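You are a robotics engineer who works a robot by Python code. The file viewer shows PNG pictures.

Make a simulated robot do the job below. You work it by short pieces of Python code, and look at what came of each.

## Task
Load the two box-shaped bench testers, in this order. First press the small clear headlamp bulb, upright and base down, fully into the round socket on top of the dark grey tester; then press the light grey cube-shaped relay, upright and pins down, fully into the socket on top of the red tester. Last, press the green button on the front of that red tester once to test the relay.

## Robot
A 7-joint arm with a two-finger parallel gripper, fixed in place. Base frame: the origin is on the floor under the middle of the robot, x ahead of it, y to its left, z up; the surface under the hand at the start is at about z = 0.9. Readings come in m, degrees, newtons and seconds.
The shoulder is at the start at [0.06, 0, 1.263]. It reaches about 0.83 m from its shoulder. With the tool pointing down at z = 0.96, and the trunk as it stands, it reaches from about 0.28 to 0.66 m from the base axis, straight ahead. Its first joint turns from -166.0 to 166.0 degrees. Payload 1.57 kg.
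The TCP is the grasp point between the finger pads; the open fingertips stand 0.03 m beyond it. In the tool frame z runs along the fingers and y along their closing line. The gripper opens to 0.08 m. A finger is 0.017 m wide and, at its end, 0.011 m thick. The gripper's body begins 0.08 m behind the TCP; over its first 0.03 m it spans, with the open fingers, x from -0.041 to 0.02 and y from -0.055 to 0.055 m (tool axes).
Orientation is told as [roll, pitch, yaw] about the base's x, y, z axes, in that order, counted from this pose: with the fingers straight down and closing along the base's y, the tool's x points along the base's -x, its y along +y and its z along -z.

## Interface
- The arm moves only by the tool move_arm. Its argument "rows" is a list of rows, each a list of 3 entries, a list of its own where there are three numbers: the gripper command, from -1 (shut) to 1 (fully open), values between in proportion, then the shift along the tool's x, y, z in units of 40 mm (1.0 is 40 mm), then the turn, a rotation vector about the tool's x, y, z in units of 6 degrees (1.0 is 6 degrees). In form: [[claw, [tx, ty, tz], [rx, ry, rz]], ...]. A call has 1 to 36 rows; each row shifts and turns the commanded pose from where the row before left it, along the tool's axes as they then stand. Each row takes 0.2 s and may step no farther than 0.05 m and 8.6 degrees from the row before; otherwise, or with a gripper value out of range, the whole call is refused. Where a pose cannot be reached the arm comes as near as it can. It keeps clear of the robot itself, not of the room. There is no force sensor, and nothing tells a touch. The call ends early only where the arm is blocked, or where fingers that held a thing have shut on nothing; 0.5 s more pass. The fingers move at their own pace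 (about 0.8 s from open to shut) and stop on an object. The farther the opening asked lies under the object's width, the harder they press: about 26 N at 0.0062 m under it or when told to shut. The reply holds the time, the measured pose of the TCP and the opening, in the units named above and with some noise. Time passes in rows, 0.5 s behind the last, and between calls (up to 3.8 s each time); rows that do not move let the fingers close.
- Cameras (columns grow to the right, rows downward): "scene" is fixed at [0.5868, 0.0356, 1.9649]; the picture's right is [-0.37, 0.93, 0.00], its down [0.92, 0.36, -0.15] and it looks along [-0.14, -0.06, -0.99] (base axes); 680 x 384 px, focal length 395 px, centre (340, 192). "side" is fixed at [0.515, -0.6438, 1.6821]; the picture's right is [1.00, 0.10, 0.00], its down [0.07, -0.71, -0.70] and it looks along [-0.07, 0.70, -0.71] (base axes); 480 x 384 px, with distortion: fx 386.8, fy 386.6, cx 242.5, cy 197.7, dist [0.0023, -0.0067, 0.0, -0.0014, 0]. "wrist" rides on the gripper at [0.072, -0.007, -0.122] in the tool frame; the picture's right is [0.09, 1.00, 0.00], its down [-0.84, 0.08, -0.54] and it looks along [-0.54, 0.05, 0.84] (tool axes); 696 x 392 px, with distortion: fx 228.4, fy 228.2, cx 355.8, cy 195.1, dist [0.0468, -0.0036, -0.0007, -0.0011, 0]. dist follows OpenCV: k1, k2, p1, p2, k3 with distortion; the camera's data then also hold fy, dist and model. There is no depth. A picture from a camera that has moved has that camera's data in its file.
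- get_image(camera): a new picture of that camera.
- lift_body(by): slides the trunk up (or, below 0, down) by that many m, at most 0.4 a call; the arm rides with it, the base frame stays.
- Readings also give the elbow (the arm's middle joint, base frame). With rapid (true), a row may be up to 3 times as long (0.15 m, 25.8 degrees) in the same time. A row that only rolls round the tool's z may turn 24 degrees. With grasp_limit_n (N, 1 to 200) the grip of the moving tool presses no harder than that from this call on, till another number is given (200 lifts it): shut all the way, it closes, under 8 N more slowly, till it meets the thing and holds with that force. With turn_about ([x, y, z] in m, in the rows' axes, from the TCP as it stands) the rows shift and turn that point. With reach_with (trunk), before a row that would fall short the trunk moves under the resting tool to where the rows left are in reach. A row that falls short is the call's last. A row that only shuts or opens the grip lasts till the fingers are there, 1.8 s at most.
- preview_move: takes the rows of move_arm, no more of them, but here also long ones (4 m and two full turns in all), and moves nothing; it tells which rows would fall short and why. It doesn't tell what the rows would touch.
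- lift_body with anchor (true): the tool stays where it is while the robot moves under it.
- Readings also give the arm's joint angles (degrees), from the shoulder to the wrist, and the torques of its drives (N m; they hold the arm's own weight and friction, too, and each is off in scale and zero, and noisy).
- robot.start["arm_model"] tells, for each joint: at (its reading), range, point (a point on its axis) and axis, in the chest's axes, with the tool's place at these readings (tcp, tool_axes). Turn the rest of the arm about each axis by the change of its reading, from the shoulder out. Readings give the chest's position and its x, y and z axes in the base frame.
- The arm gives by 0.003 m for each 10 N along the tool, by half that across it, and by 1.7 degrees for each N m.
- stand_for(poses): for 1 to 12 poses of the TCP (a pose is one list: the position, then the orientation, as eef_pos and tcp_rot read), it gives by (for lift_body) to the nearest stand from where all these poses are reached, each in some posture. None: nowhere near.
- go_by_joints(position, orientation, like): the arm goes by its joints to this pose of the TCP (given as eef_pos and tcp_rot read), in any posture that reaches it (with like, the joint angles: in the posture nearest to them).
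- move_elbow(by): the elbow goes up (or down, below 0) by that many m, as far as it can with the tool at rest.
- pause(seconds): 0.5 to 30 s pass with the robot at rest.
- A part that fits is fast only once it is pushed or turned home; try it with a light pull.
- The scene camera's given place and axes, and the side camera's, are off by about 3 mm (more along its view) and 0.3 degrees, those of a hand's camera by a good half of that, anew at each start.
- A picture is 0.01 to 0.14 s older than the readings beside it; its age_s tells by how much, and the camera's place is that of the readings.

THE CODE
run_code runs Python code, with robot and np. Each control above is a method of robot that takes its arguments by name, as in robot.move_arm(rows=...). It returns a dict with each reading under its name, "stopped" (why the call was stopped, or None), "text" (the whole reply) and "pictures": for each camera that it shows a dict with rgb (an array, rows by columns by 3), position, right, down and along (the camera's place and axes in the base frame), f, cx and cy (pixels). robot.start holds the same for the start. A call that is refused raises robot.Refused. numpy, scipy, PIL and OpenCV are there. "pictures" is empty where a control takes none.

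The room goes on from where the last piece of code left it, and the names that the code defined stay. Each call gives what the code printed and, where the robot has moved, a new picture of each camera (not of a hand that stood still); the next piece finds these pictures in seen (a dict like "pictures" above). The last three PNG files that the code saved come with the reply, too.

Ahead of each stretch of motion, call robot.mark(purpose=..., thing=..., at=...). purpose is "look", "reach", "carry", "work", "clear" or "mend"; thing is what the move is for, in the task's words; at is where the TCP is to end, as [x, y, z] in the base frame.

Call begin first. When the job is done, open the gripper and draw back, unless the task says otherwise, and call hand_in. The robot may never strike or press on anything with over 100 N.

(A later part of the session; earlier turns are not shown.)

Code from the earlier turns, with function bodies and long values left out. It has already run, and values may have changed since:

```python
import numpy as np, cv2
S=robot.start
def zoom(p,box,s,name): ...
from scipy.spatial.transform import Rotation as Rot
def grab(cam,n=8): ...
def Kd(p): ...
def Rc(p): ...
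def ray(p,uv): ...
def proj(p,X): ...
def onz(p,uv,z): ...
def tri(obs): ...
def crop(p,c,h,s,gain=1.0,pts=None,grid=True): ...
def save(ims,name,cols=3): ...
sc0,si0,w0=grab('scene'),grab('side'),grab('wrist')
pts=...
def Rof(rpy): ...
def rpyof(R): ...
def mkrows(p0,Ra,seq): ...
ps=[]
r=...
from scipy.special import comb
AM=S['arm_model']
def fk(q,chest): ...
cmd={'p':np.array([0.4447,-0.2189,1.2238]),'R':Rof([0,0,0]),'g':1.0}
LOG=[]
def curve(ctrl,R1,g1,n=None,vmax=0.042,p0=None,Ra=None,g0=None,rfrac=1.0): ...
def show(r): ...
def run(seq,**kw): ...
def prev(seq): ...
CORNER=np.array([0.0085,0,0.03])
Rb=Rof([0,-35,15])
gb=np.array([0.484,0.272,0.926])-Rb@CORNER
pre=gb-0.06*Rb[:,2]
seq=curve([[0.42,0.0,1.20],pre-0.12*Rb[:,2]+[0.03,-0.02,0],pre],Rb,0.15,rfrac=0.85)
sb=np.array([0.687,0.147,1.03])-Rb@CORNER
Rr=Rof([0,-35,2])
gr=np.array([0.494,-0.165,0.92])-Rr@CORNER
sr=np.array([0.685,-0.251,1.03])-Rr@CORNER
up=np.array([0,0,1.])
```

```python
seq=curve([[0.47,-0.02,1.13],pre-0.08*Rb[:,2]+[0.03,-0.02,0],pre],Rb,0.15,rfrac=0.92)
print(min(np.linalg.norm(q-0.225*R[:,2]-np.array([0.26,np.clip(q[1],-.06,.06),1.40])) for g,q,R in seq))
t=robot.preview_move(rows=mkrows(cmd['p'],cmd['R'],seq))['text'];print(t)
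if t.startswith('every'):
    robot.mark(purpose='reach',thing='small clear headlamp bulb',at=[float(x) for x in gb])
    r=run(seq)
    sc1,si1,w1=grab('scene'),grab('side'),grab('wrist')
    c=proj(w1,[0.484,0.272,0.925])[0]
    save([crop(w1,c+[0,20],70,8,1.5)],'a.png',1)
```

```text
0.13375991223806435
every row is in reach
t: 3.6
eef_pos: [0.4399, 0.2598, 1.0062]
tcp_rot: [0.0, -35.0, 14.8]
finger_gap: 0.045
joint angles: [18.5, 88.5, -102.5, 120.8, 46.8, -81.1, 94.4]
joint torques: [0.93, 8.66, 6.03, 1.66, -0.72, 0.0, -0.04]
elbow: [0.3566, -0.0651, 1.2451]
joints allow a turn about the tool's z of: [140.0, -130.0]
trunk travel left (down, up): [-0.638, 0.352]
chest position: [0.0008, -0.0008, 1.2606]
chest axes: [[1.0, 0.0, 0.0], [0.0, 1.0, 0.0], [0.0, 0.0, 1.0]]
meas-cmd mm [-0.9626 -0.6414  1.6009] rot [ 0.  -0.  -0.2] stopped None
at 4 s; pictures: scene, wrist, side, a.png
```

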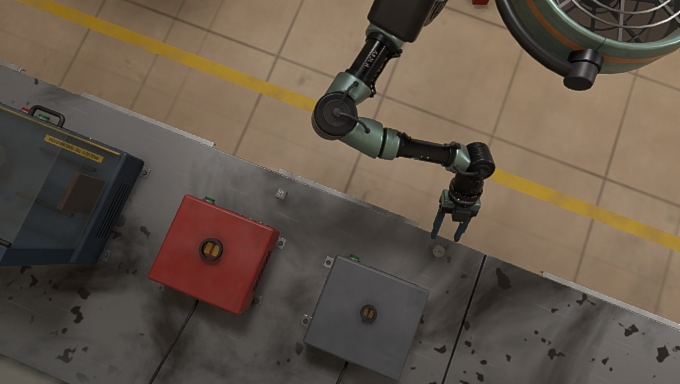

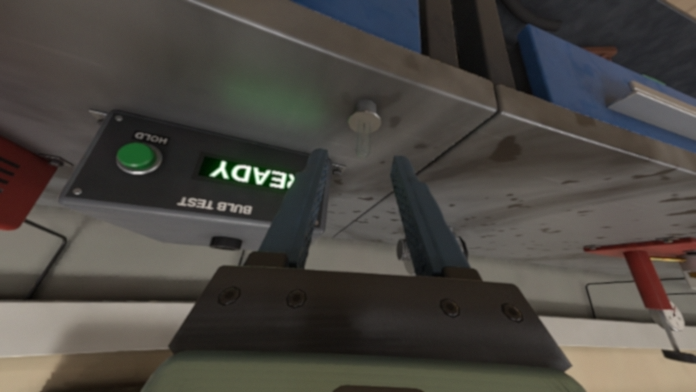

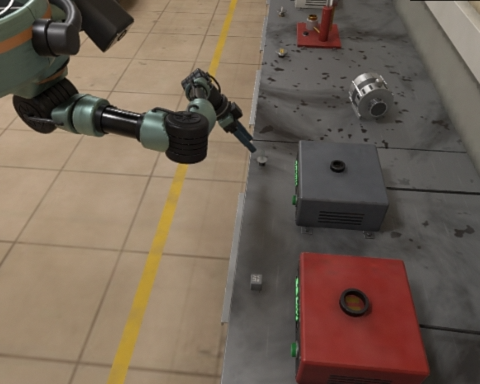

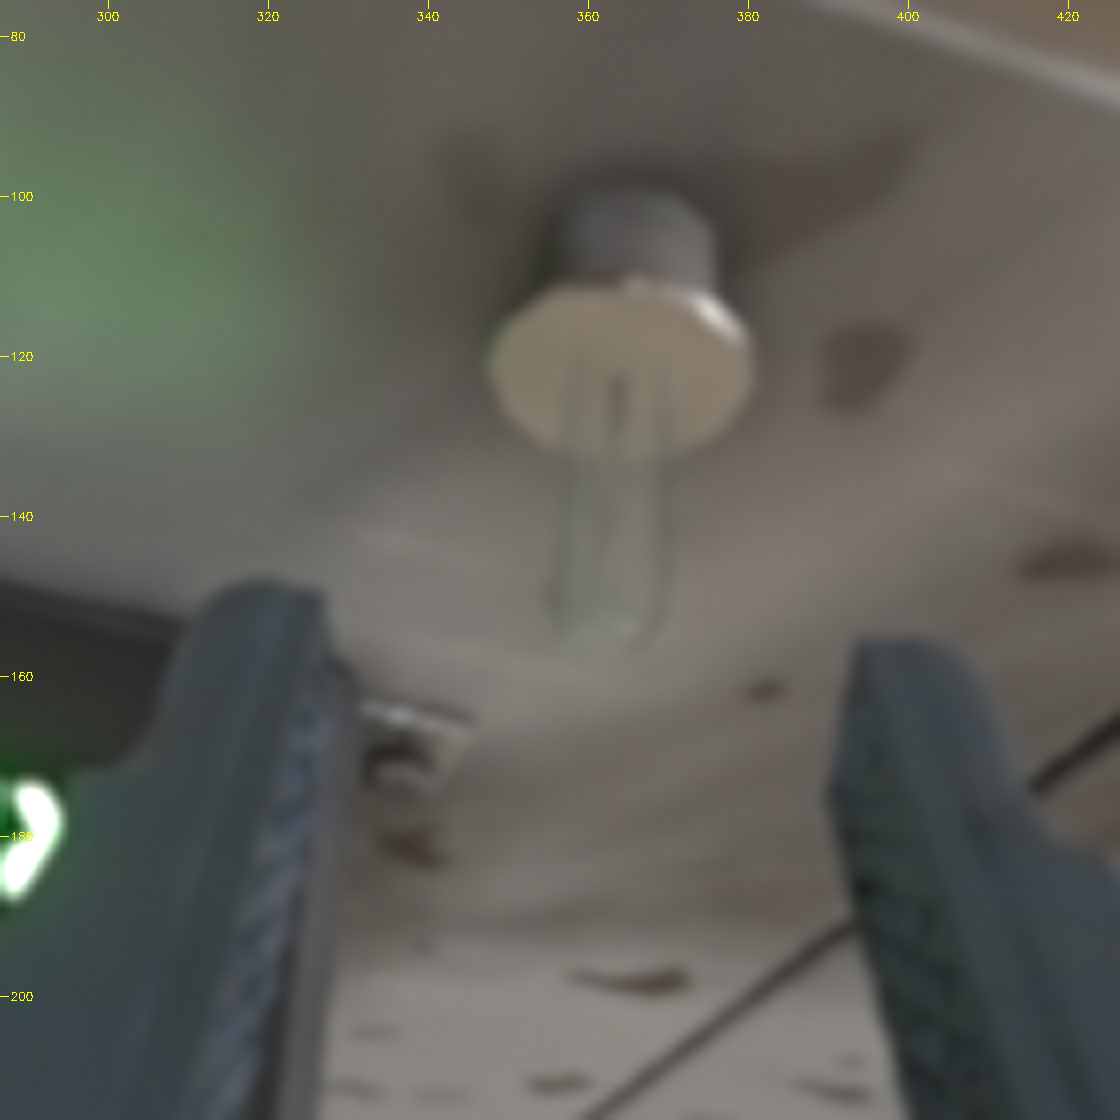

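```python
print(w1['position'],w1['along'], r['pictures'].keys())
if 'wrist' in r['pictures']: print(r['pictures']['wrist']['position'])
print(seen['wrist']['position'],seen['wrist']['along'])
w1b=grab('wrist'); print(w1b['position'],w1b['along'])
g=lambda p:p['avg'].mean(2).astype(np.float32)
print(cv2.phaseCorrelate(g(w1)[90:230,60:290].copy(),g(w1b)[90:230,60:290].copy()))
save([crop(w1b,(125,140),40,6,1.8),crop(w1b,(80,185),40,6,1.8),crop(w1b,(226,240),24,10,1.8),
      crop(sc1,(448,232),24,10,1.8),crop(si1,(252,148),24,10,1.8),crop(sc0,(258,138),24,10,1.8)],'a.png')
def ortho(p,z,x0,x1,y0,y1,res=0.001,gain=1.6):
    xs=np.arange(x0,x1,res);ys=np.arange(y0,y1,res)
    X,Y=np.meshgrid(xs,ys,indexing='ij')
    uv=proj(p,np.c_[X.ravel(),Y.ravel(),np.full(X.size,z)]).astype(np.float32).reshape(*X.shape,2)
    return np.clip(cv2.remap(p['avg'].astype(np.float32),uv[...,0],uv[...,1],cv2.INTER_CUBIC)*gain,0,255).astype(np.uint8)
save([ortho(p,0.9,0.42,0.82,0.15,0.6,0.0007) for p in (sc0,si0,w0,w1b)],'b.png',2)
```

```text
[0.3172 0.2205 1.0653] [ 0.881   0.284  -0.3784] dict_keys([])
[0.3172 0.2205 1.0653] [ 0.881   0.284  -0.3784]
[0.3172 0.2205 1.0653] [ 0.881   0.284  -0.3784]
((0.003185166581829435, 0.002147931670037906), 0.9914024309979544)
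at 4 s; pictures: a.png, b.png
```

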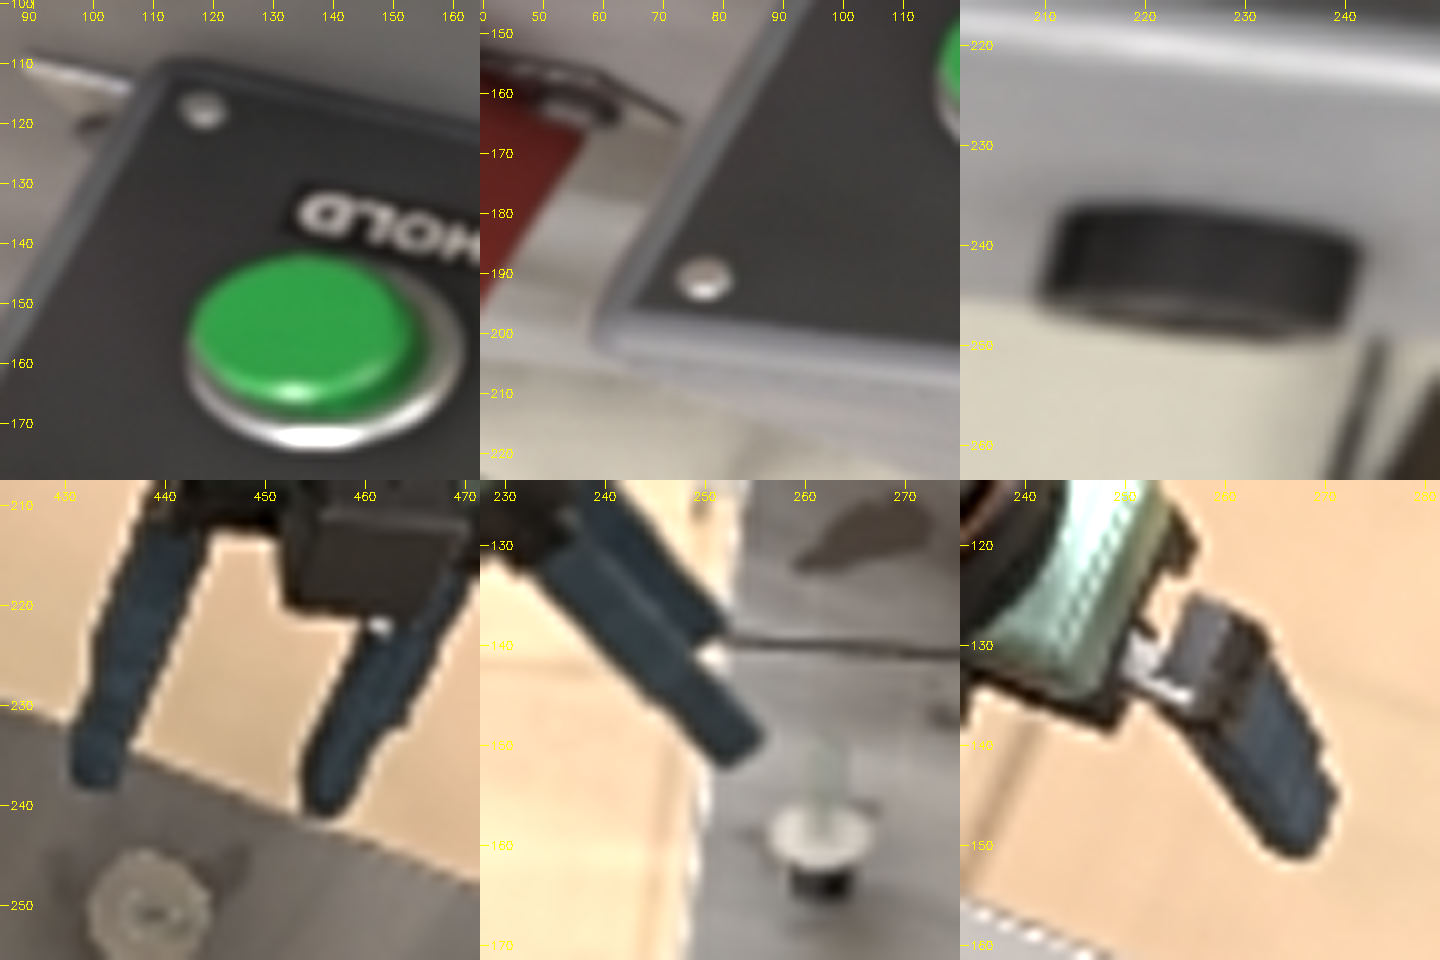

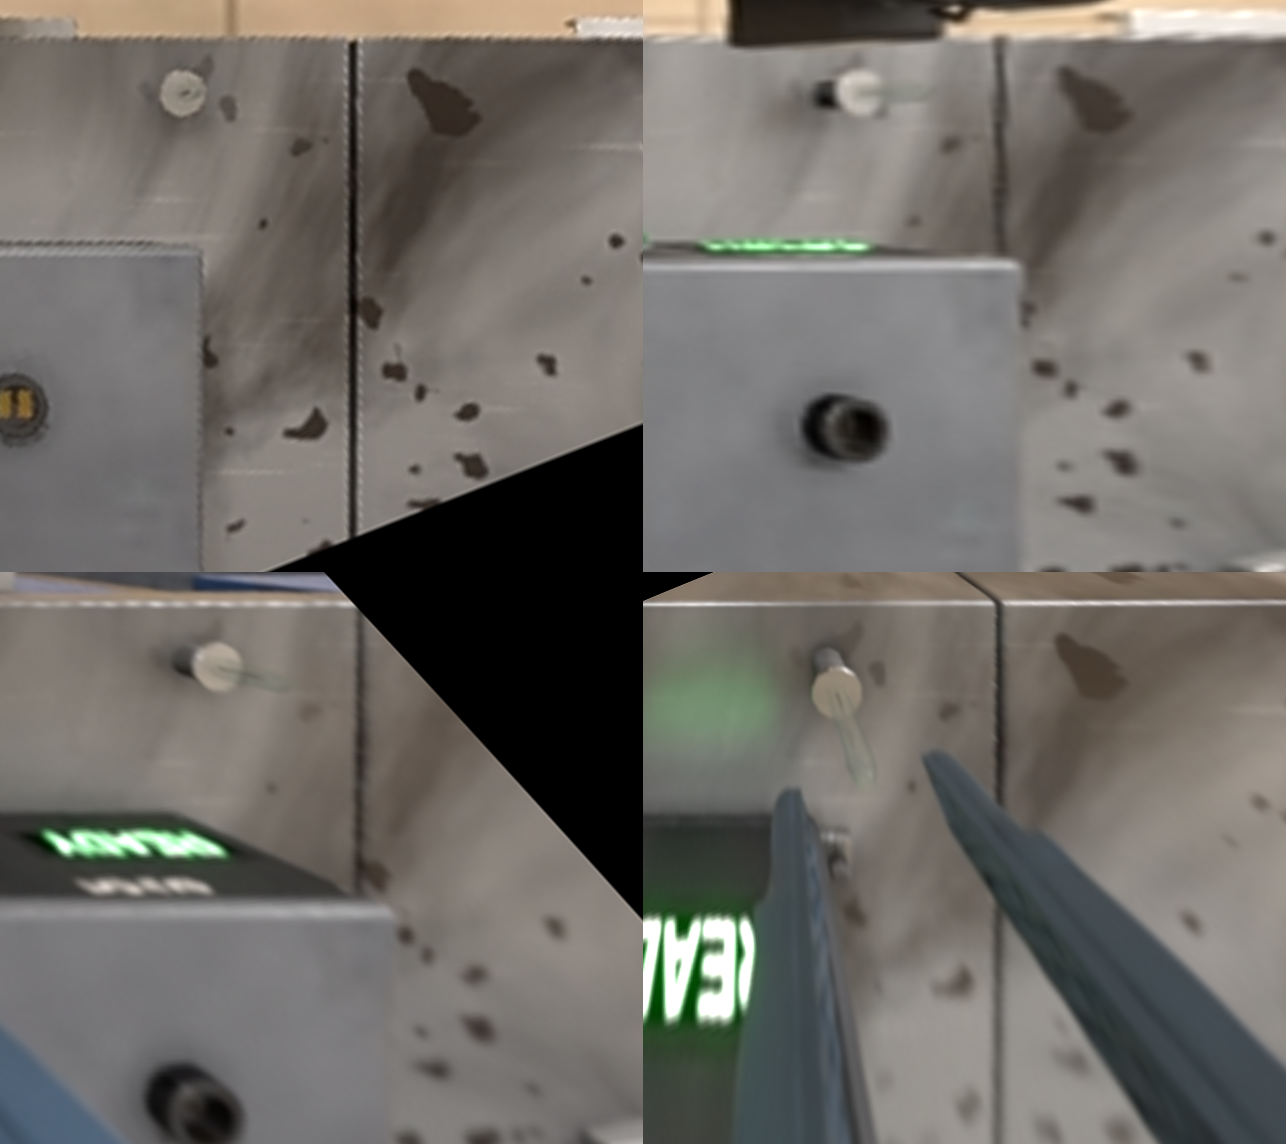

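```python
from scipy.optimize import least_squares
V={'sc0':('scene',sc0,S),'si0':('side',si0,S),'w0':('wrist',w0,S),'sc1':('scene',sc1,r),'si1':('side',si1,r),'w1':('wrist',w1b,r)}
OBS=[] # name, view, uv, sigma
def blob(v,cr):
    p=V[v][1];o=ortho(p,0.9,0.42,0.82,0.15,0.6,0.0007).astype(float).mean(2);c,rw=cr;h=14
    a=o[rw-h:rw+h+1,c-h:c+h+1];a=np.percentile(a,75)-a;a=np.clip(a-0.4*a.max(),0,None)
    yy,xx=np.mgrid[-h:h+1,-h:h+1];c=c+(a*xx).sum()/a.sum();rw=rw+(a*yy).sum()/a.sum()
    return proj(p,[0.42+rw*.0007,0.15+c*.0007,0.9])[0]
st={'A':dict(sc0=(301,147),si0=(308,144),w1=(306,139)),'B':dict(sc0=(263,224),si0=(270,221),w0=(271,216),w1=(268,215)),
'C':dict(sc0=(547,364),si0=(554,361),w0=(555,355),w1=(548,350)),'D':dict(sc0=(616,241),si0=(624,237),w1=(617,231)),
'E':dict(sc0=(468,411),si0=(474,408),w0=(474,401)),'F':dict(sc0=(472,464),si0=(479,461),w0=(478,455)),'G':dict(sc0=(228,107),w1=(234,101))}
for k,d in st.items():
    for v,cr in d.items(): OBS.append(('T'+k,v,blob(v,cr),0.35))
for k,vv in pts.items():
    for v,uv in zip(('sc0','si0','w0'),vv): OBS.append((k,v,uv,0.35))
OBS+=[('flange','w1',(364.2,122.6),.4),('gsock','w1',(224.8,247.0),.5),
('gbtn','w1',(135,154.3),.7),('gbtn','w0',(501.5,184.5),.7),('gbtn','sc0',(354.6,255.4),.5),
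('gs1','w1',(118.2,117.8),.4),('gs1','w0',(474.1,177.8),.4),('gs2','w1',(76.8,190.9),.4),('gs2','w0',(493.6,199.9),.4),
('rbtn','sc0',(209.8,197.5),.5),('rbtn','si0',(291.8,349.4),.5),('rc','sc0',(185.5,195.7),.5),('rc','si0',(304,359.2),.5),
('gc','sc0',(337.4,256),.5),('gc','si0',(301,197),.5),('gc','w0',(490.5,205.3),.8)]
# finger points: view, (x, side, extra y, z), uv, sigma
FO=[('w0',(.0085,-1,0,.03),(302,147.5),.7),('w0',(-.0085,-1,0,.03),(303,169),1.5),('w0',(.0085,1,0,.03),(417.8,157.5),.7),('w0',(-.0085,1,0,.03),(413,177.5),1),
('w1',(.0085,-1,0,.03),(327,149.6),.7),('w1',(.0085,1,0,.03),(393.5,155.5),.7),('w1',(-.0085,1,0,.03),(389.8,175.5),1),
('sc1',(-.0085,-1,.005,.03),(432.4,238.3),.6),('sc1',(-.0085,1,.005,.03),(455.6,241.2),.6),('si1',(0,-1,.006,.03),(254.3,151.2),.6)]
def adj(p,d):
    q=dict(p);R=Rc(p);q['position']=p['position']+R.T@d[:3]
    R=Rot.from_rotvec(d[3:6]).as_matrix()@R;q['right'],q['down'],q['along']=R;return q
def BA(verbose=True):
    global CD,PT,VD
    names=sorted({o[0] for o in OBS});wv=[v for v in V if V[v][0]=='wrist']
    X0=[tri([(V[o[1]][1],o[2]) for o in OBS if o[0]==n])[0] for n in names]
    sig=np.r_[[.003,.003,.006]+[np.radians(.3)]*3,[.003,.003,.006]+[np.radians(.3)]*3,[.0018,.0018,.003]+[np.radians(.18)]*3,([.0003]*3+[np.radians(.07)]*3)*len(wv),.001]
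    ns=len(sig)
    def un(x):
        d=x[:ns]*sig;cd={'scene':d[:6],'side':d[6:12],'wrist':d[12:18]};vd={v:d[18+6*i:24+6*i] for i,v in enumerate(wv)}
        return cd,vd,d[-1],x[ns],dict(zip(names,x[ns+1:].reshape(-1,3)))
    def f(x):
        cd,vd,eg,zt,P=un(x);cam={v:adj(V[v][1],cd[V[v][0]]+vd.get(v,0)) for v in V}
        res=[(proj(cam[v],P[n])[0]-uv)/s for n,v,uv,s in OBS]
        for v,(a,sd,e,z),uv,s in FO:
            rd=V[v][2];X=np.array(rd['eef_pos'])+Rof(rd['tcp_rot'])@[a,sd*(rd['finger_gap']/2+e+eg),z]
            res.append((proj(adj(V[v][1],cd[V[v][0]]),X)[0]-uv)/s)
        return np.r_[np.concatenate(res),[(P[n][2]-zt)/.0002 for n in names if n[0]=='T'],x[:ns]]
    o=least_squares(f,np.r_[np.zeros(ns),0.9,np.ravel(X0)],x_scale='jac')
    CD,VD,eg,zt,PT=un(o.x);sd=np.sqrt(np.diag(np.linalg.inv(o.jac.T@o.jac)))
    print('cost',o.cost,len(o.fun)-len(o.x),'eg',eg,'zt',zt,sd[ns])
    for k,d in CD.items():print(k,d[:3]*1000,np.degrees(d[3:]))
    for i,n in enumerate(names):
        if n[0]!='T':print(n,PT[n],sd[ns+1+3*i:ns+4+3*i]*1000)
    for i,ob in enumerate(OBS+FO):
        if np.abs(o.fun[2*i:2*i+2]).max()>2:print('big',ob,o.fun[2*i:2*i+2])
def C(v): return adj(V[v][1],CD[V[v][0]]+VD.get(v,0))
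BA()
```

```text
cost 14.502513426996506 75 eg 0.0010978931954055023 zt 0.8992175878911587 0.0009482541363034498
scene [2.411  0.7334 1.0431] [-0.0142 -0.085  -0.1107]
side [-2.1578  0.9559 -3.5951] [ 0.0237 -0.1015 -0.2262]
wrist [-2.2425  0.9531  1.0083] [ 0.1765  0.1569 -0.0863]
flange [0.486  0.2765 0.9196] [0.8513 0.6408 0.8855]
gbtn [0.5776 0.0757 0.9545] [1.06   0.8365 1.1152]
gc [0.5945 0.0358 1.005 ] [1.0713 1.2253 1.9509]
gs1 [0.5884 0.0446 0.9128] [1.0349 0.8368 1.0629]
gs2 [0.5888 0.0443 0.9948] [0.9273 0.76   0.9937]
gsock [0.6894 0.1501 1.0213] [0.9015 0.7529 1.0415]
rbtn [ 0.5771 -0.3264  0.9524] [1.3831 1.2611 3.012 ]
rc [ 0.5943 -0.3649  1.0047] [1.3964 1.247  2.8546]
relaytop [ 0.4978 -0.1638  0.9359] [0.9327 0.7632 2.1032]
rsock [ 0.6893 -0.2509  1.0213] [1.3081 0.8076 1.7399]
at 4 s; pictures: none, as the robot has not moved
```

```python
def circ(c,rad,z,n=40):
    a=np.linspace(0,2*np.pi,n,endpoint=False);return np.c_[c[0]+rad*np.cos(a),c[1]+rad*np.sin(a),np.full(n,z)]
b=PT['flange']
M=np.vstack([circ(b,.0105,.8995),circ(b,.0155,.9196),circ(b,.006,.9196,16),circ(b,.006,.950,16),[[b[0],b[1],.956]]])
gs=PT['gsock']
G=np.vstack([circ(gs,.0195,1.0213),circ(gs,.0135,1.0213),circ(gs,.0195,1.007)])
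save([crop(C('w1'),(364,128),40,6,1.8,proj(C('w1'),M)),crop(C('w0'),(626,142),24,10,1.8,proj(C('w0'),M)),crop(C('si0'),(262,158),12,20,1.5,proj(C('si0'),M)),
crop(C('w1'),(226,240),24,10,1.8,proj(C('w1'),G)),crop(C('w0'),(531,252),15,16,2.5,proj(C('w0'),G)),crop(C('si0'),(338,166),12,20,2.5,proj(C('si0'),G))],'a.png')
```

```text
at 4 s; pictures: a.png
```

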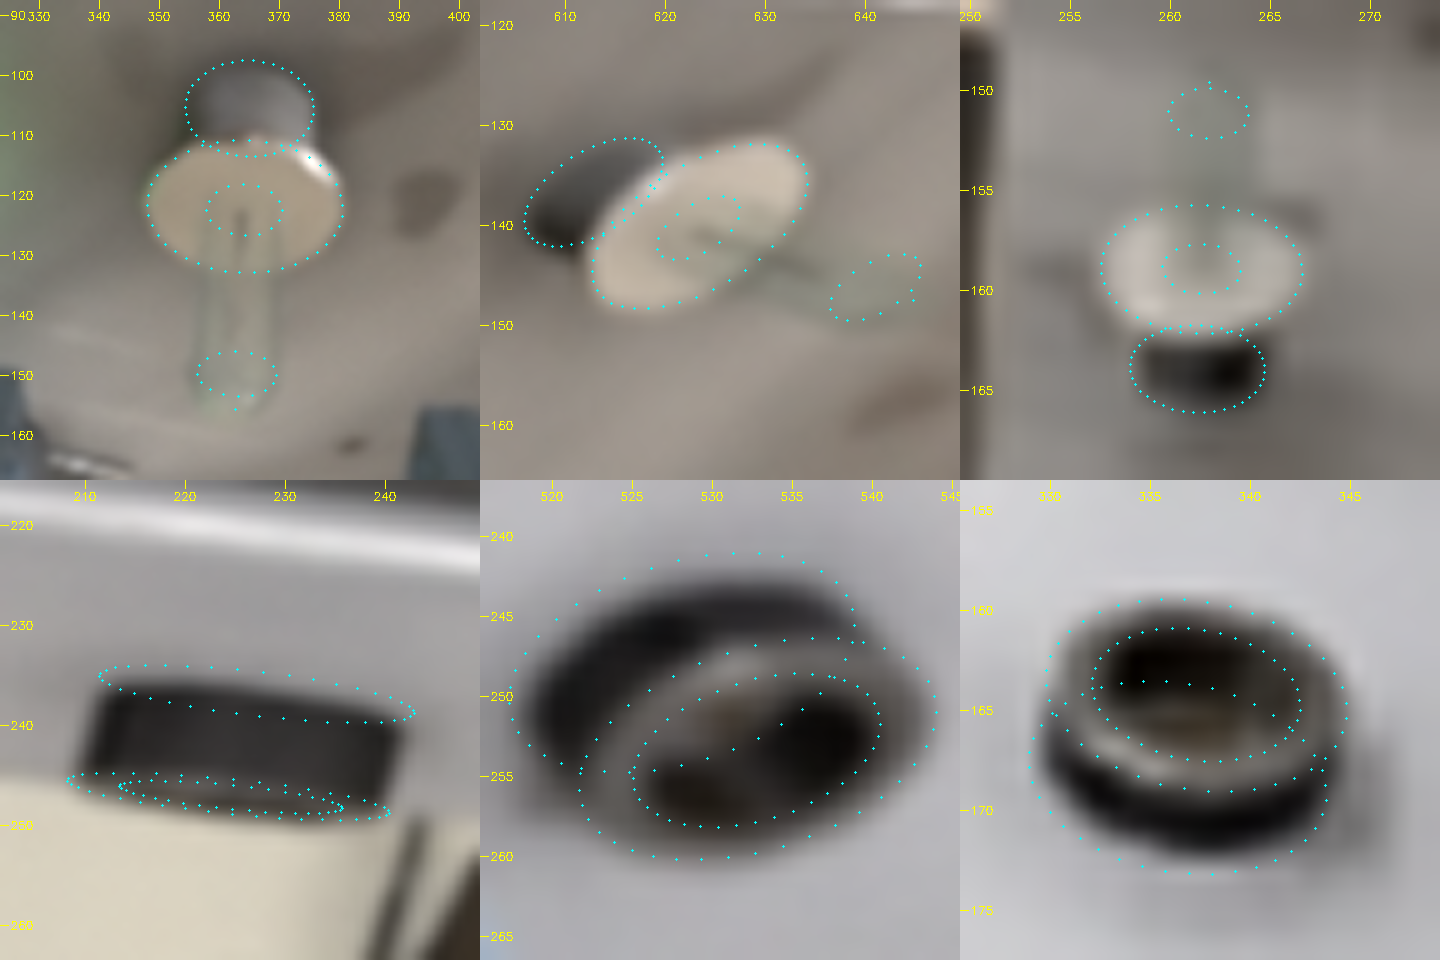

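```python
fw=np.array([np.cos(np.radians(15)),np.sin(np.radians(15)),0])
gb=np.array([b[0],b[1],0.9212])-0.001*fw-Rb@CORNER
robot.mark(purpose='reach',thing='small clear headlamp bulb',at=[float(x) for x in gb])
r=run(curve([gb],Rb,-0.3,n=5))
def views(tag,r):
    for k,c in (('sc','scene'),('si','side'),('w','wrist')): V[k+tag]=(c,grab(c),r)
views('2',r)
M=np.vstack([circ(b,.0105,.8995),circ(b,.0155,.9196),circ(b,.0065,.9196,16),circ(b,.0065,.950,16),[[b[0],b[1],.956]]])
save([crop(C('w2'),(360,160),45,8,1.8,proj(C('w2'),M)),crop(C('si2'),(260,154),18,20,1.5)],'a.png',2)
print(np.array(r['eef_pos'])+Rof(r['tcp_rot'])@CORNER)
```

```text
t: 4.9
eef_pos: [0.4748, 0.2753, 0.9507]
tcp_rot: [0.0, -34.9, 14.8]
finger_gap: 0.0295
joint angles: [15.0, 83.1, -108.2, 108.8, 41.0, -73.2, 92.0]
joint torques: [0.57, 9.67, 6.63, 2.2, -0.73, -0.1, -0.07]
elbow: [0.3527, -0.0512, 1.2172]
joints allow a turn about the tool's z of: [140.0, -300.0]
trunk travel left (down, up): [-0.638, 0.352]
chest position: [-0.0003, 0.0, 1.2653]
chest axes: [[1.0, 0.0, 0.0], [0.0, 1.0, 0.0], [0.0, 0.0, 1.0]]
meas-cmd mm [-0.3209  1.6661  0.05  ] rot [-0.   0.1 -0.2] stopped None
[0.4847 0.2779 0.9212]
at 5 s; pictures: scene, wrist, side, a.png
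```

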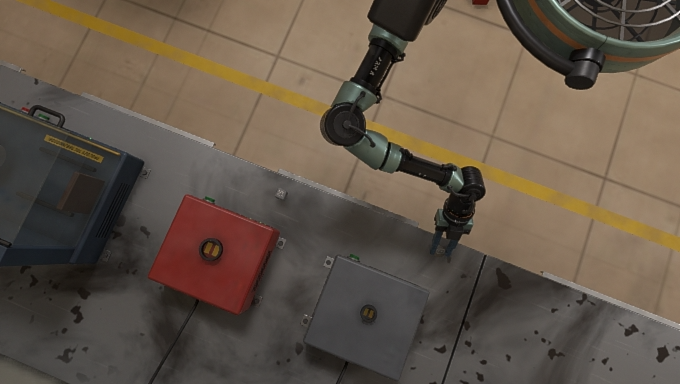

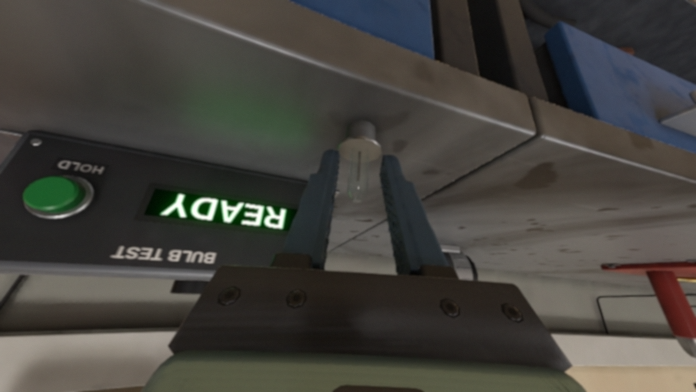

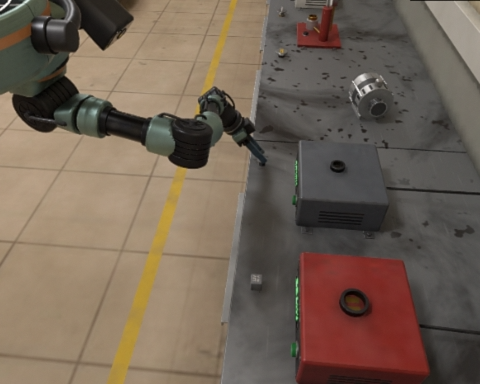

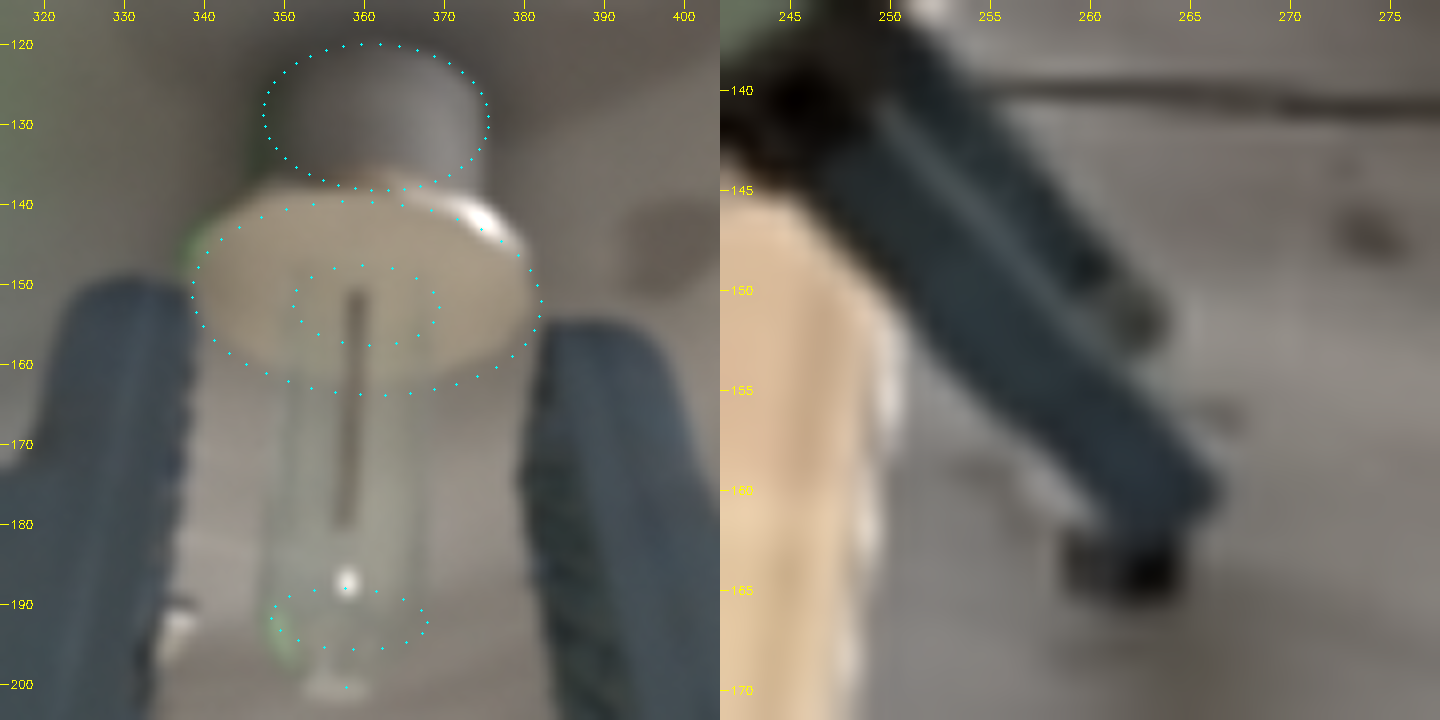

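```python
r=run([(-1,cmd['p']-0.0004*Rb[:,1],Rb)],grasp_limit_n=15)
views('3',r)
save([crop(C('w3'),(360,160),45,8,1.8,proj(C('w3'),M)),crop(C('si3'),(260,154),18,20,1.5)],'a.png',2)
save([crop(C('w2'),(50,175),45,8,1.8),crop(C('w3'),(50,175),45,8,1.8)],'b.png',2)
print(np.array(r['eef_pos'])+Rof(r['tcp_rot'])@CORNER)
```

```text
t: 6.4
eef_pos: [0.4757, 0.2745, 0.9521]
tcp_rot: [0.1, -34.9, 14.8]
finger_gap: 0.0131
joint angles: [15.1, 83.1, -108.1, 108.9, 41.1, -73.3, 91.9]
joint torques: [0.62, 9.68, 6.67, 1.81, -0.66, -0.1, -0.08]
elbow: [0.3532, -0.048, 1.2184]
joints allow a turn about the tool's z of: [140.0, -300.0]
trunk travel left (down, up): [-0.638, 0.352]
chest position: [-0.0003, 0.0, 1.2653]
chest axes: [[1.0, 0.0, 0.0], [0.0, 1.0, 0.0], [0.0, 0.0, 1.0]]
meas-cmd mm [0.4755 1.2524 1.45  ] rot [ 0.1  0.1 -0.2] stopped None
[0.4855 0.2772 0.9226]
at 6 s; pictures: scene, wrist, side, a.png, b.png
```

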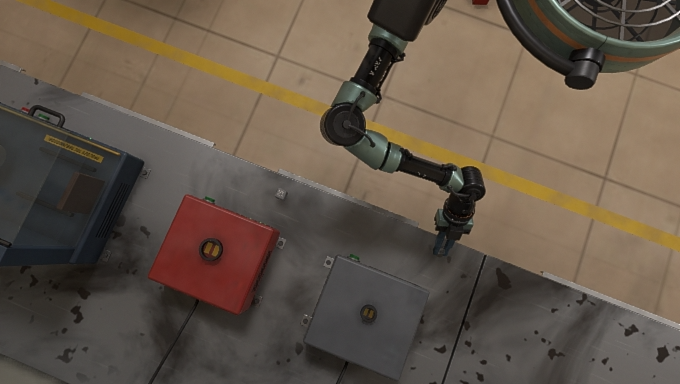

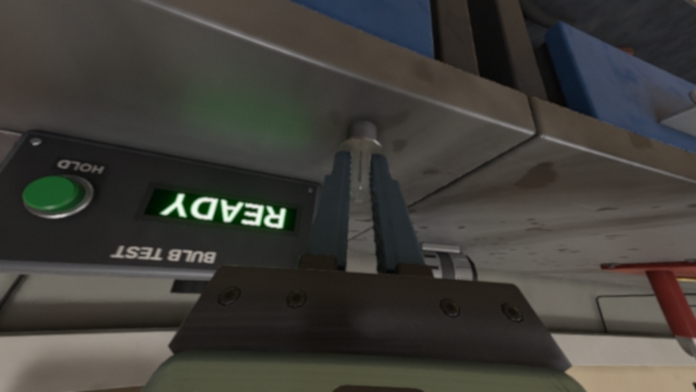

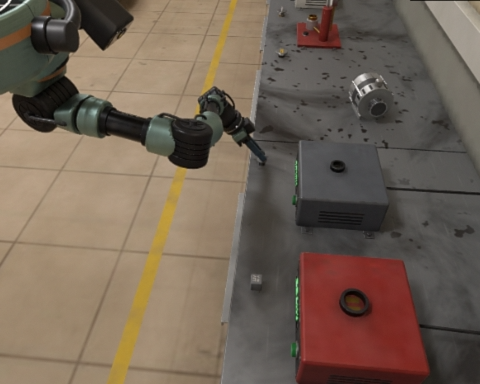

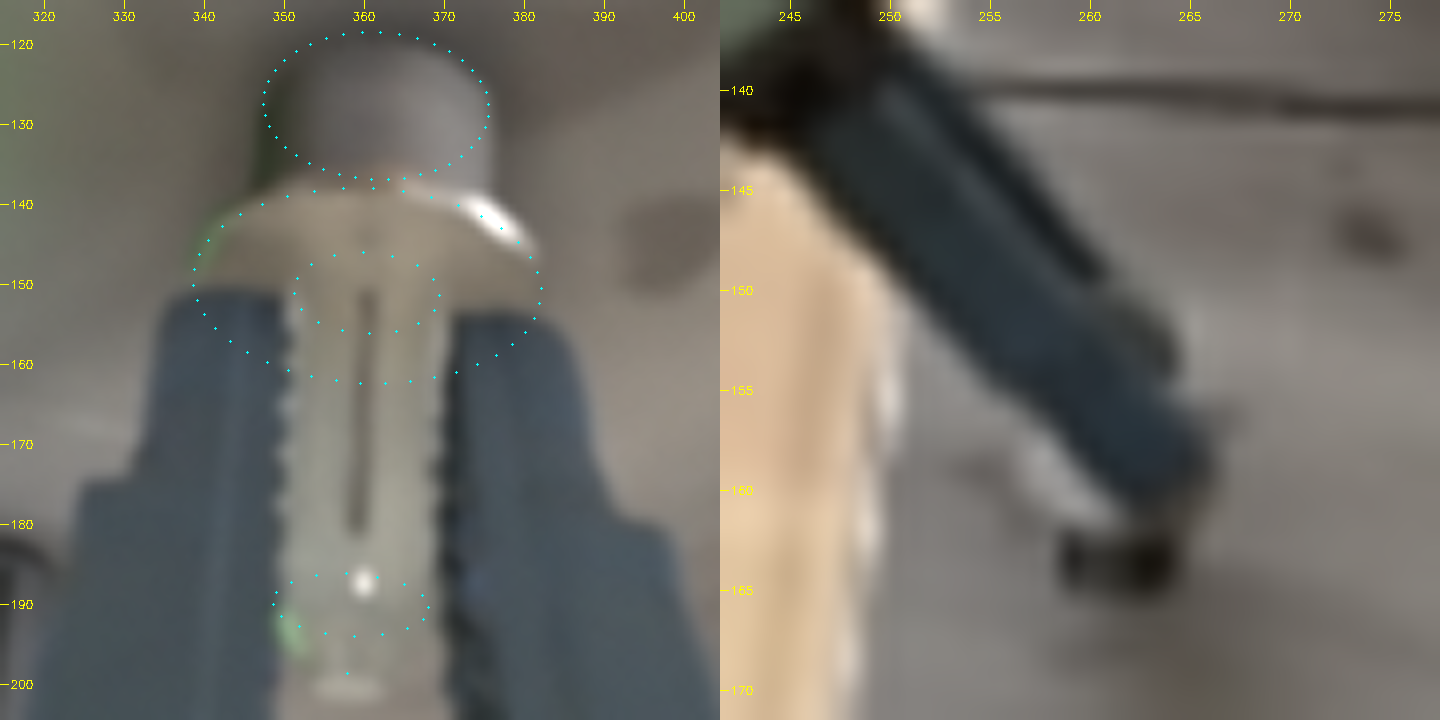

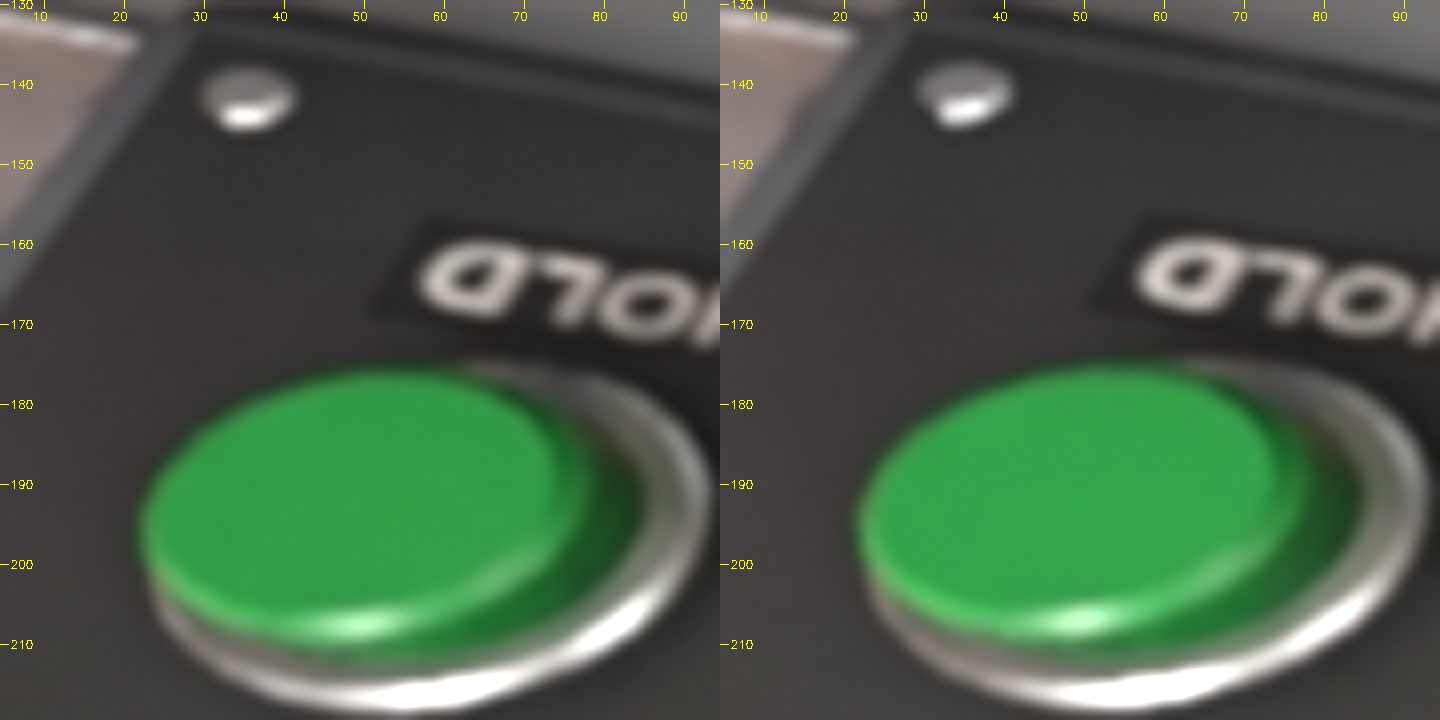

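```python
OBS+=[('flange','w2',(359.2,151.4),.5),('gs1','w2',(35.3,141.6),.5),('gbtn','w2',(50,193),.8)]
pg=cmd['p'].copy()
tcp_g=np.array([0.4753,0.2747,0.9514])
off=np.array([b[0],0.2771,0.8995])-tcp_g   # bulb bottom from the TCP, base axes
hov=np.array([gs[0],gs[1],1.033])-off
seq=curve([pg+[0,0,0.15],hov+[-0.03,0.02,0.06],hov],Rb,-1,vmax=0.036)
cl=min(q[2]+off[2] for g_,q,R_ in seq if q[0]+off[0]>0.555);print(len(seq),cl)
t=robot.preview_move(rows=mkrows(cmd['p'],cmd['R'],seq))['text'];print(t)
if t.startswith('every') and cl>1.025:
    robot.mark(purpose='carry',thing='small clear headlamp bulb',at=[float(x) for x in hov])
    r=run(seq);views('4',r)
    G=np.vstack([circ(gs,.0185,1.0213),circ(gs,.0125,1.0213),circ(gs,.0185,1.0095)])
    save([crop(C('w4'),(360,135),45,8,1.8,proj(C('w4'),G)),crop(C('si4'),(337,160),18,20,1.8)],'a.png',2)
    save([crop(C('w4'),(360,125),36,14,2.2)],'b.png',1)
```

```text
12 1.033
every row is in reach
t: 9.3
eef_pos: [0.6796, 0.1463, 1.0857]
tcp_rot: [0.1, -34.9, 14.8]
finger_gap: 0.0131
joint angles: [25.4, 92.2, -91.7, 76.6, 69.9, -61.5, 42.4]
joint torques: [0.78, 12.43, 6.99, 1.01, -0.52, 0.32, -0.03]
elbow: [0.3468, -0.1023, 1.2751]
joints allow a turn about the tool's z of: [210.0, -210.0]
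trunk travel left (down, up): [-0.638, 0.352]
chest position: [-0.0003, 0.0001, 1.2656]
chest axes: [[1.0, 0.0, 0.0], [0.0, 1.0, -0.0001], [0.0, 0.0001, 1.0]]
meas-cmd mm [ 0.8678 -1.3556  0.8   ] rot [ 0.1  0.1 -0.2] stopped None
at 9 s; pictures: scene, wrist, side, a.png, b.png
```

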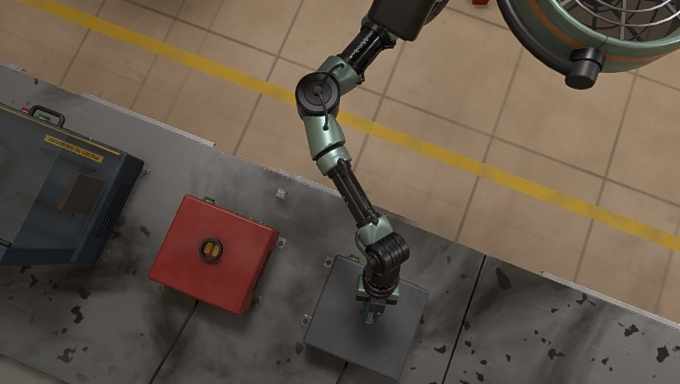

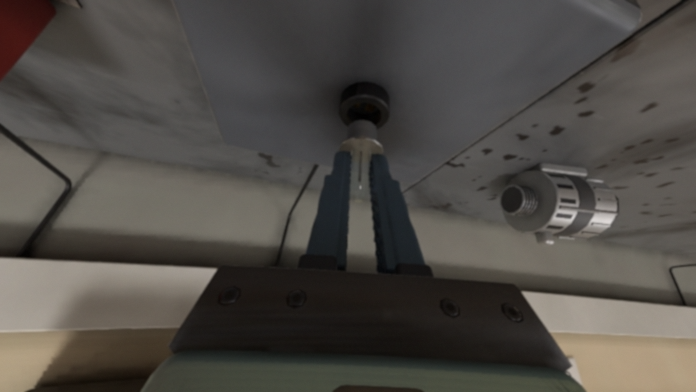

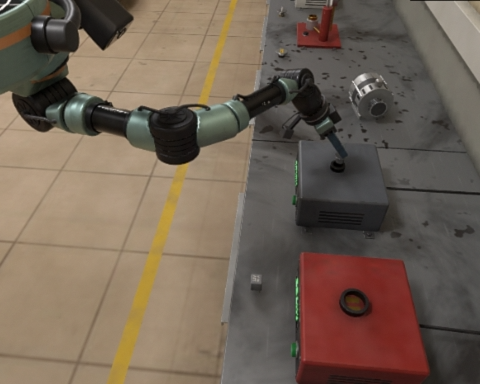

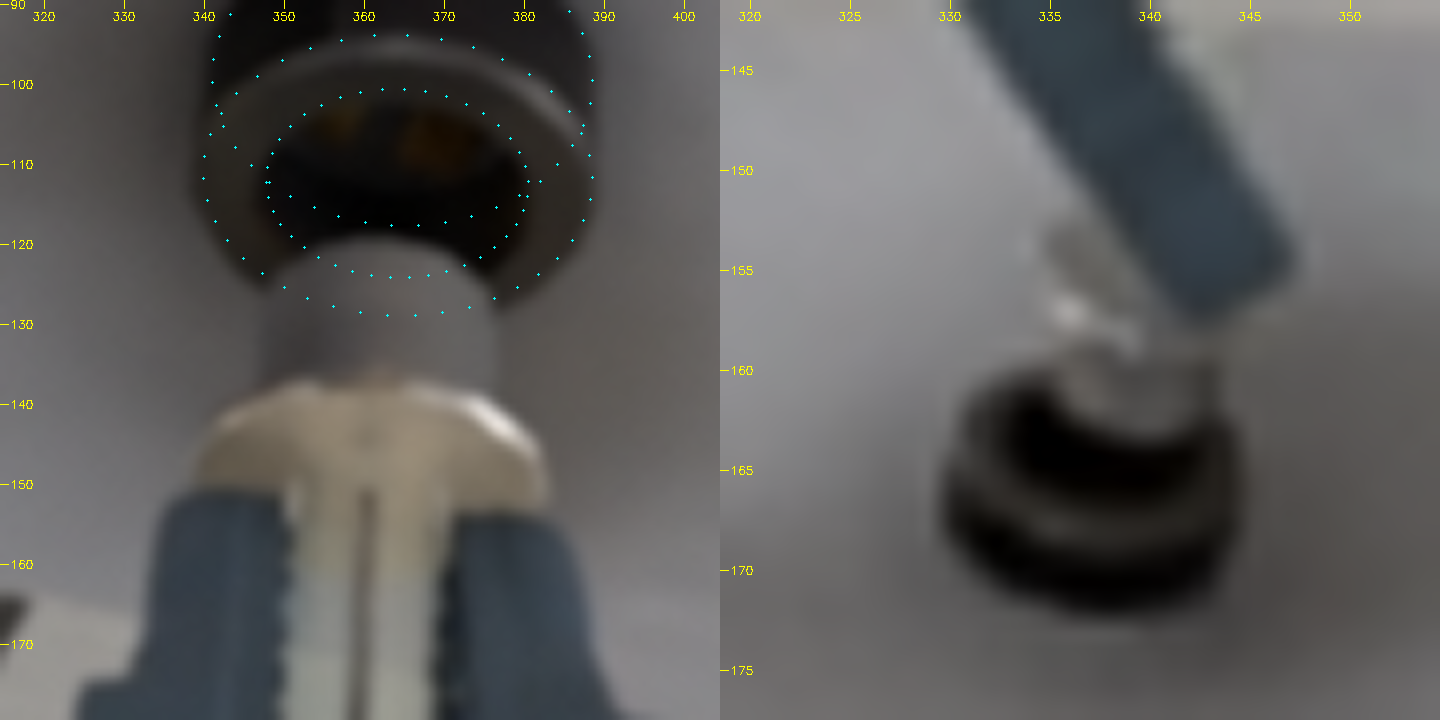

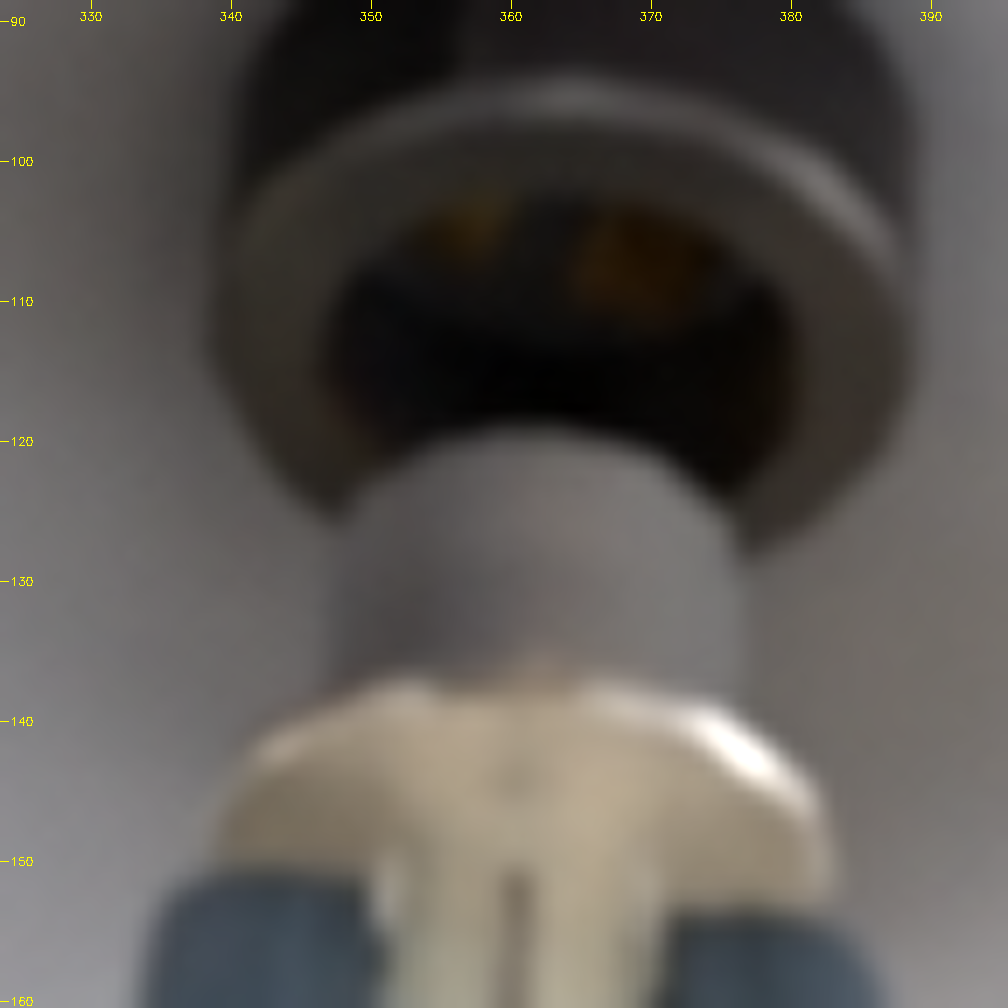

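```python
import inspect
def fitcirc(p,uvs,z):
    Q=np.array([onz(p,uv,z) for uv in uvs])[:,:2]
    o=least_squares(lambda x:np.linalg.norm(Q-x[:2],axis=1)-x[2],np.r_[Q.mean(0),.01]);return o.x,np.abs(o.fun).max()
def cp(c,h,s,P): return [((x+.5)/s-.5+int(c[0]-h),(y+.5)/s-.5+int(c[1]-h)) for x,y in P]
inner=cp((360,125),36,14,[(322,350),(345,282),(420,222),(560,190),(700,220),(785,300),(802,380),(775,450),(730,492),(380,452),(340,410)])
x,e=fitcirc(C('w4'),inner,1.0213);print(x,e)
uv=proj(C('w4'),[x[0],x[1],1.0213])[0]
OBS+=[('gsock','w4',uv,.4)]
BA()
gs=PT['gsock'];b=PT['flange']
outer=cp((360,125),36,14,[(210,330),(240,420),(320,510),(770,550),(870,475),(918,350),(570,70)])
print(fitcirc(C('w4'),outer,gs[2]))
# bulb flange in camera axes at the grasp, carried over
Xc=Rc(C('w2'))@(b-C('w2')['position']);d=np.linalg.norm(Xc)
o,v=ray(C('w4'),(360.6,151.4));fl=o+v*d;print('flange now',fl)
base=cp((360,125),36,14,[(350,518),(420,458),(530,424),(640,445),(720,505),(745,600)])
xb,e=fitcirc(C('w4'),base,fl[2]-0.0203);print('base',xb,e)
print('socket-bulb',(gs-fl)*1000)
```

```text
[0.6913 0.1507 0.0132] 0.0005577085622807711
cost 18.224827034794973 83 eg 0.0012086473612461358 zt 0.8989586466650371 0.0008235635125907776
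scene [2.4275 0.7812 0.1484] [-0.0128 -0.0572 -0.0749]
side [-1.9979  0.2359 -4.4062] [ 0.0746 -0.1049 -0.1596]
wrist [-2.0995  0.8685  0.3846] [0.2465 0.1904 0.0059]
flange [0.486  0.2762 0.9192] [0.8293 0.5122 0.7299]
gbtn [0.5777 0.0752 0.9548] [1.0094 0.7264 0.8646]
gc [0.5948 0.0356 1.0053] [1.0572 1.1914 1.9112]
gs1 [0.5886 0.044  0.9131] [0.9912 0.7221 0.8617]
gs2 [0.5888 0.0438 0.9954] [0.921  0.6496 0.8496]
gsock [0.6898 0.15   1.0221] [0.8555 0.5201 0.7889]
rbtn [ 0.5777 -0.3269  0.953 ] [1.3202 1.2254 2.9762]
rc [ 0.5949 -0.3653  1.0053] [1.3301 1.2097 2.8138]
relaytop [ 0.4982 -0.1642  0.9362] [0.8986 0.7247 2.0667]
rsock [ 0.6898 -0.2511  1.022 ] [1.2502 0.7461 1.6729]
(array([0.689 , 0.1498, 0.0194]), np.float64(0.00040972477900669615))
flange now [0.6898 0.1489 1.0551]
base [0.6907 0.1498 0.0109] 0.00032339217237031294
socket-bulb [ -0.031    1.0818 -33.0773]
at 9 s; pictures: none, as the robot has not moved
```

```python
p_h=cmd['p'].copy()
tg=p_h+[-0.0005,0.0006,-0.028]
robot.mark(purpose='work',thing='small clear headlamp bulb',at=[float(x) for x in tg])
r=run(curve([p_h+[-0.0005,0.0006,-0.004],p_h+[-0.0005,0.0006,-0.008],tg],Rb,-1,n=7));views('5',r)
def force(ra,rb):
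    q=rb['joint angles'];p,R,ax,pt=fk(q,np.array(rb['chest position']));p=p+R@CORNER
    J=np.cross(ax,p-pt);dt=np.array(rb['joint torques'])-ra['joint torques']
    return np.linalg.lstsq(J,dt,rcond=None)[0],dt
print(force(V['w4'][2],r))
G=np.vstack([circ(gs,.019,1.0221),circ(gs,.013,1.0221),circ(gs,.019,1.010)])
save([crop(C('w5'),(360,145),45,8,2,proj(C('w5'),G)),crop(C('si5'),(337,160),18,20,1.8)],'a.png',2)
```

```text
t: 10.9
eef_pos: [0.6779, 0.1487, 1.0618]
tcp_rot: [0.0, -35.3, 14.9]
finger_gap: 0.0131
joint angles: [25.4, 89.4, -93.0, 77.3, 66.4, -59.6, 44.1]
joint torques: [0.91, 8.11, 3.46, 1.65, 0.2, -0.45, -0.07]
elbow: [0.3454, -0.0998, 1.2622]
joints allow a turn about the tool's z of: [220.0, -220.0]
trunk travel left (down, up): [-0.638, 0.352]
chest position: [-0.0004, -0.0007, 1.2642]
chest axes: [[1.0, 0.0, 0.0009], [0.0, 1.0, 0.0002], [-0.0009, -0.0002, 1.0]]
meas-cmd mm [-0.3322  0.4444  4.9   ] rot [ 0.  -0.3 -0.1] stopped None
(array([-1.585 , -0.2953, -7.9547]), array([ 0.13, -4.32, -3.53,  0.64,  0.72, -0.77, -0.04]))
at 11 s; pictures: scene, wrist, side, a.png
```

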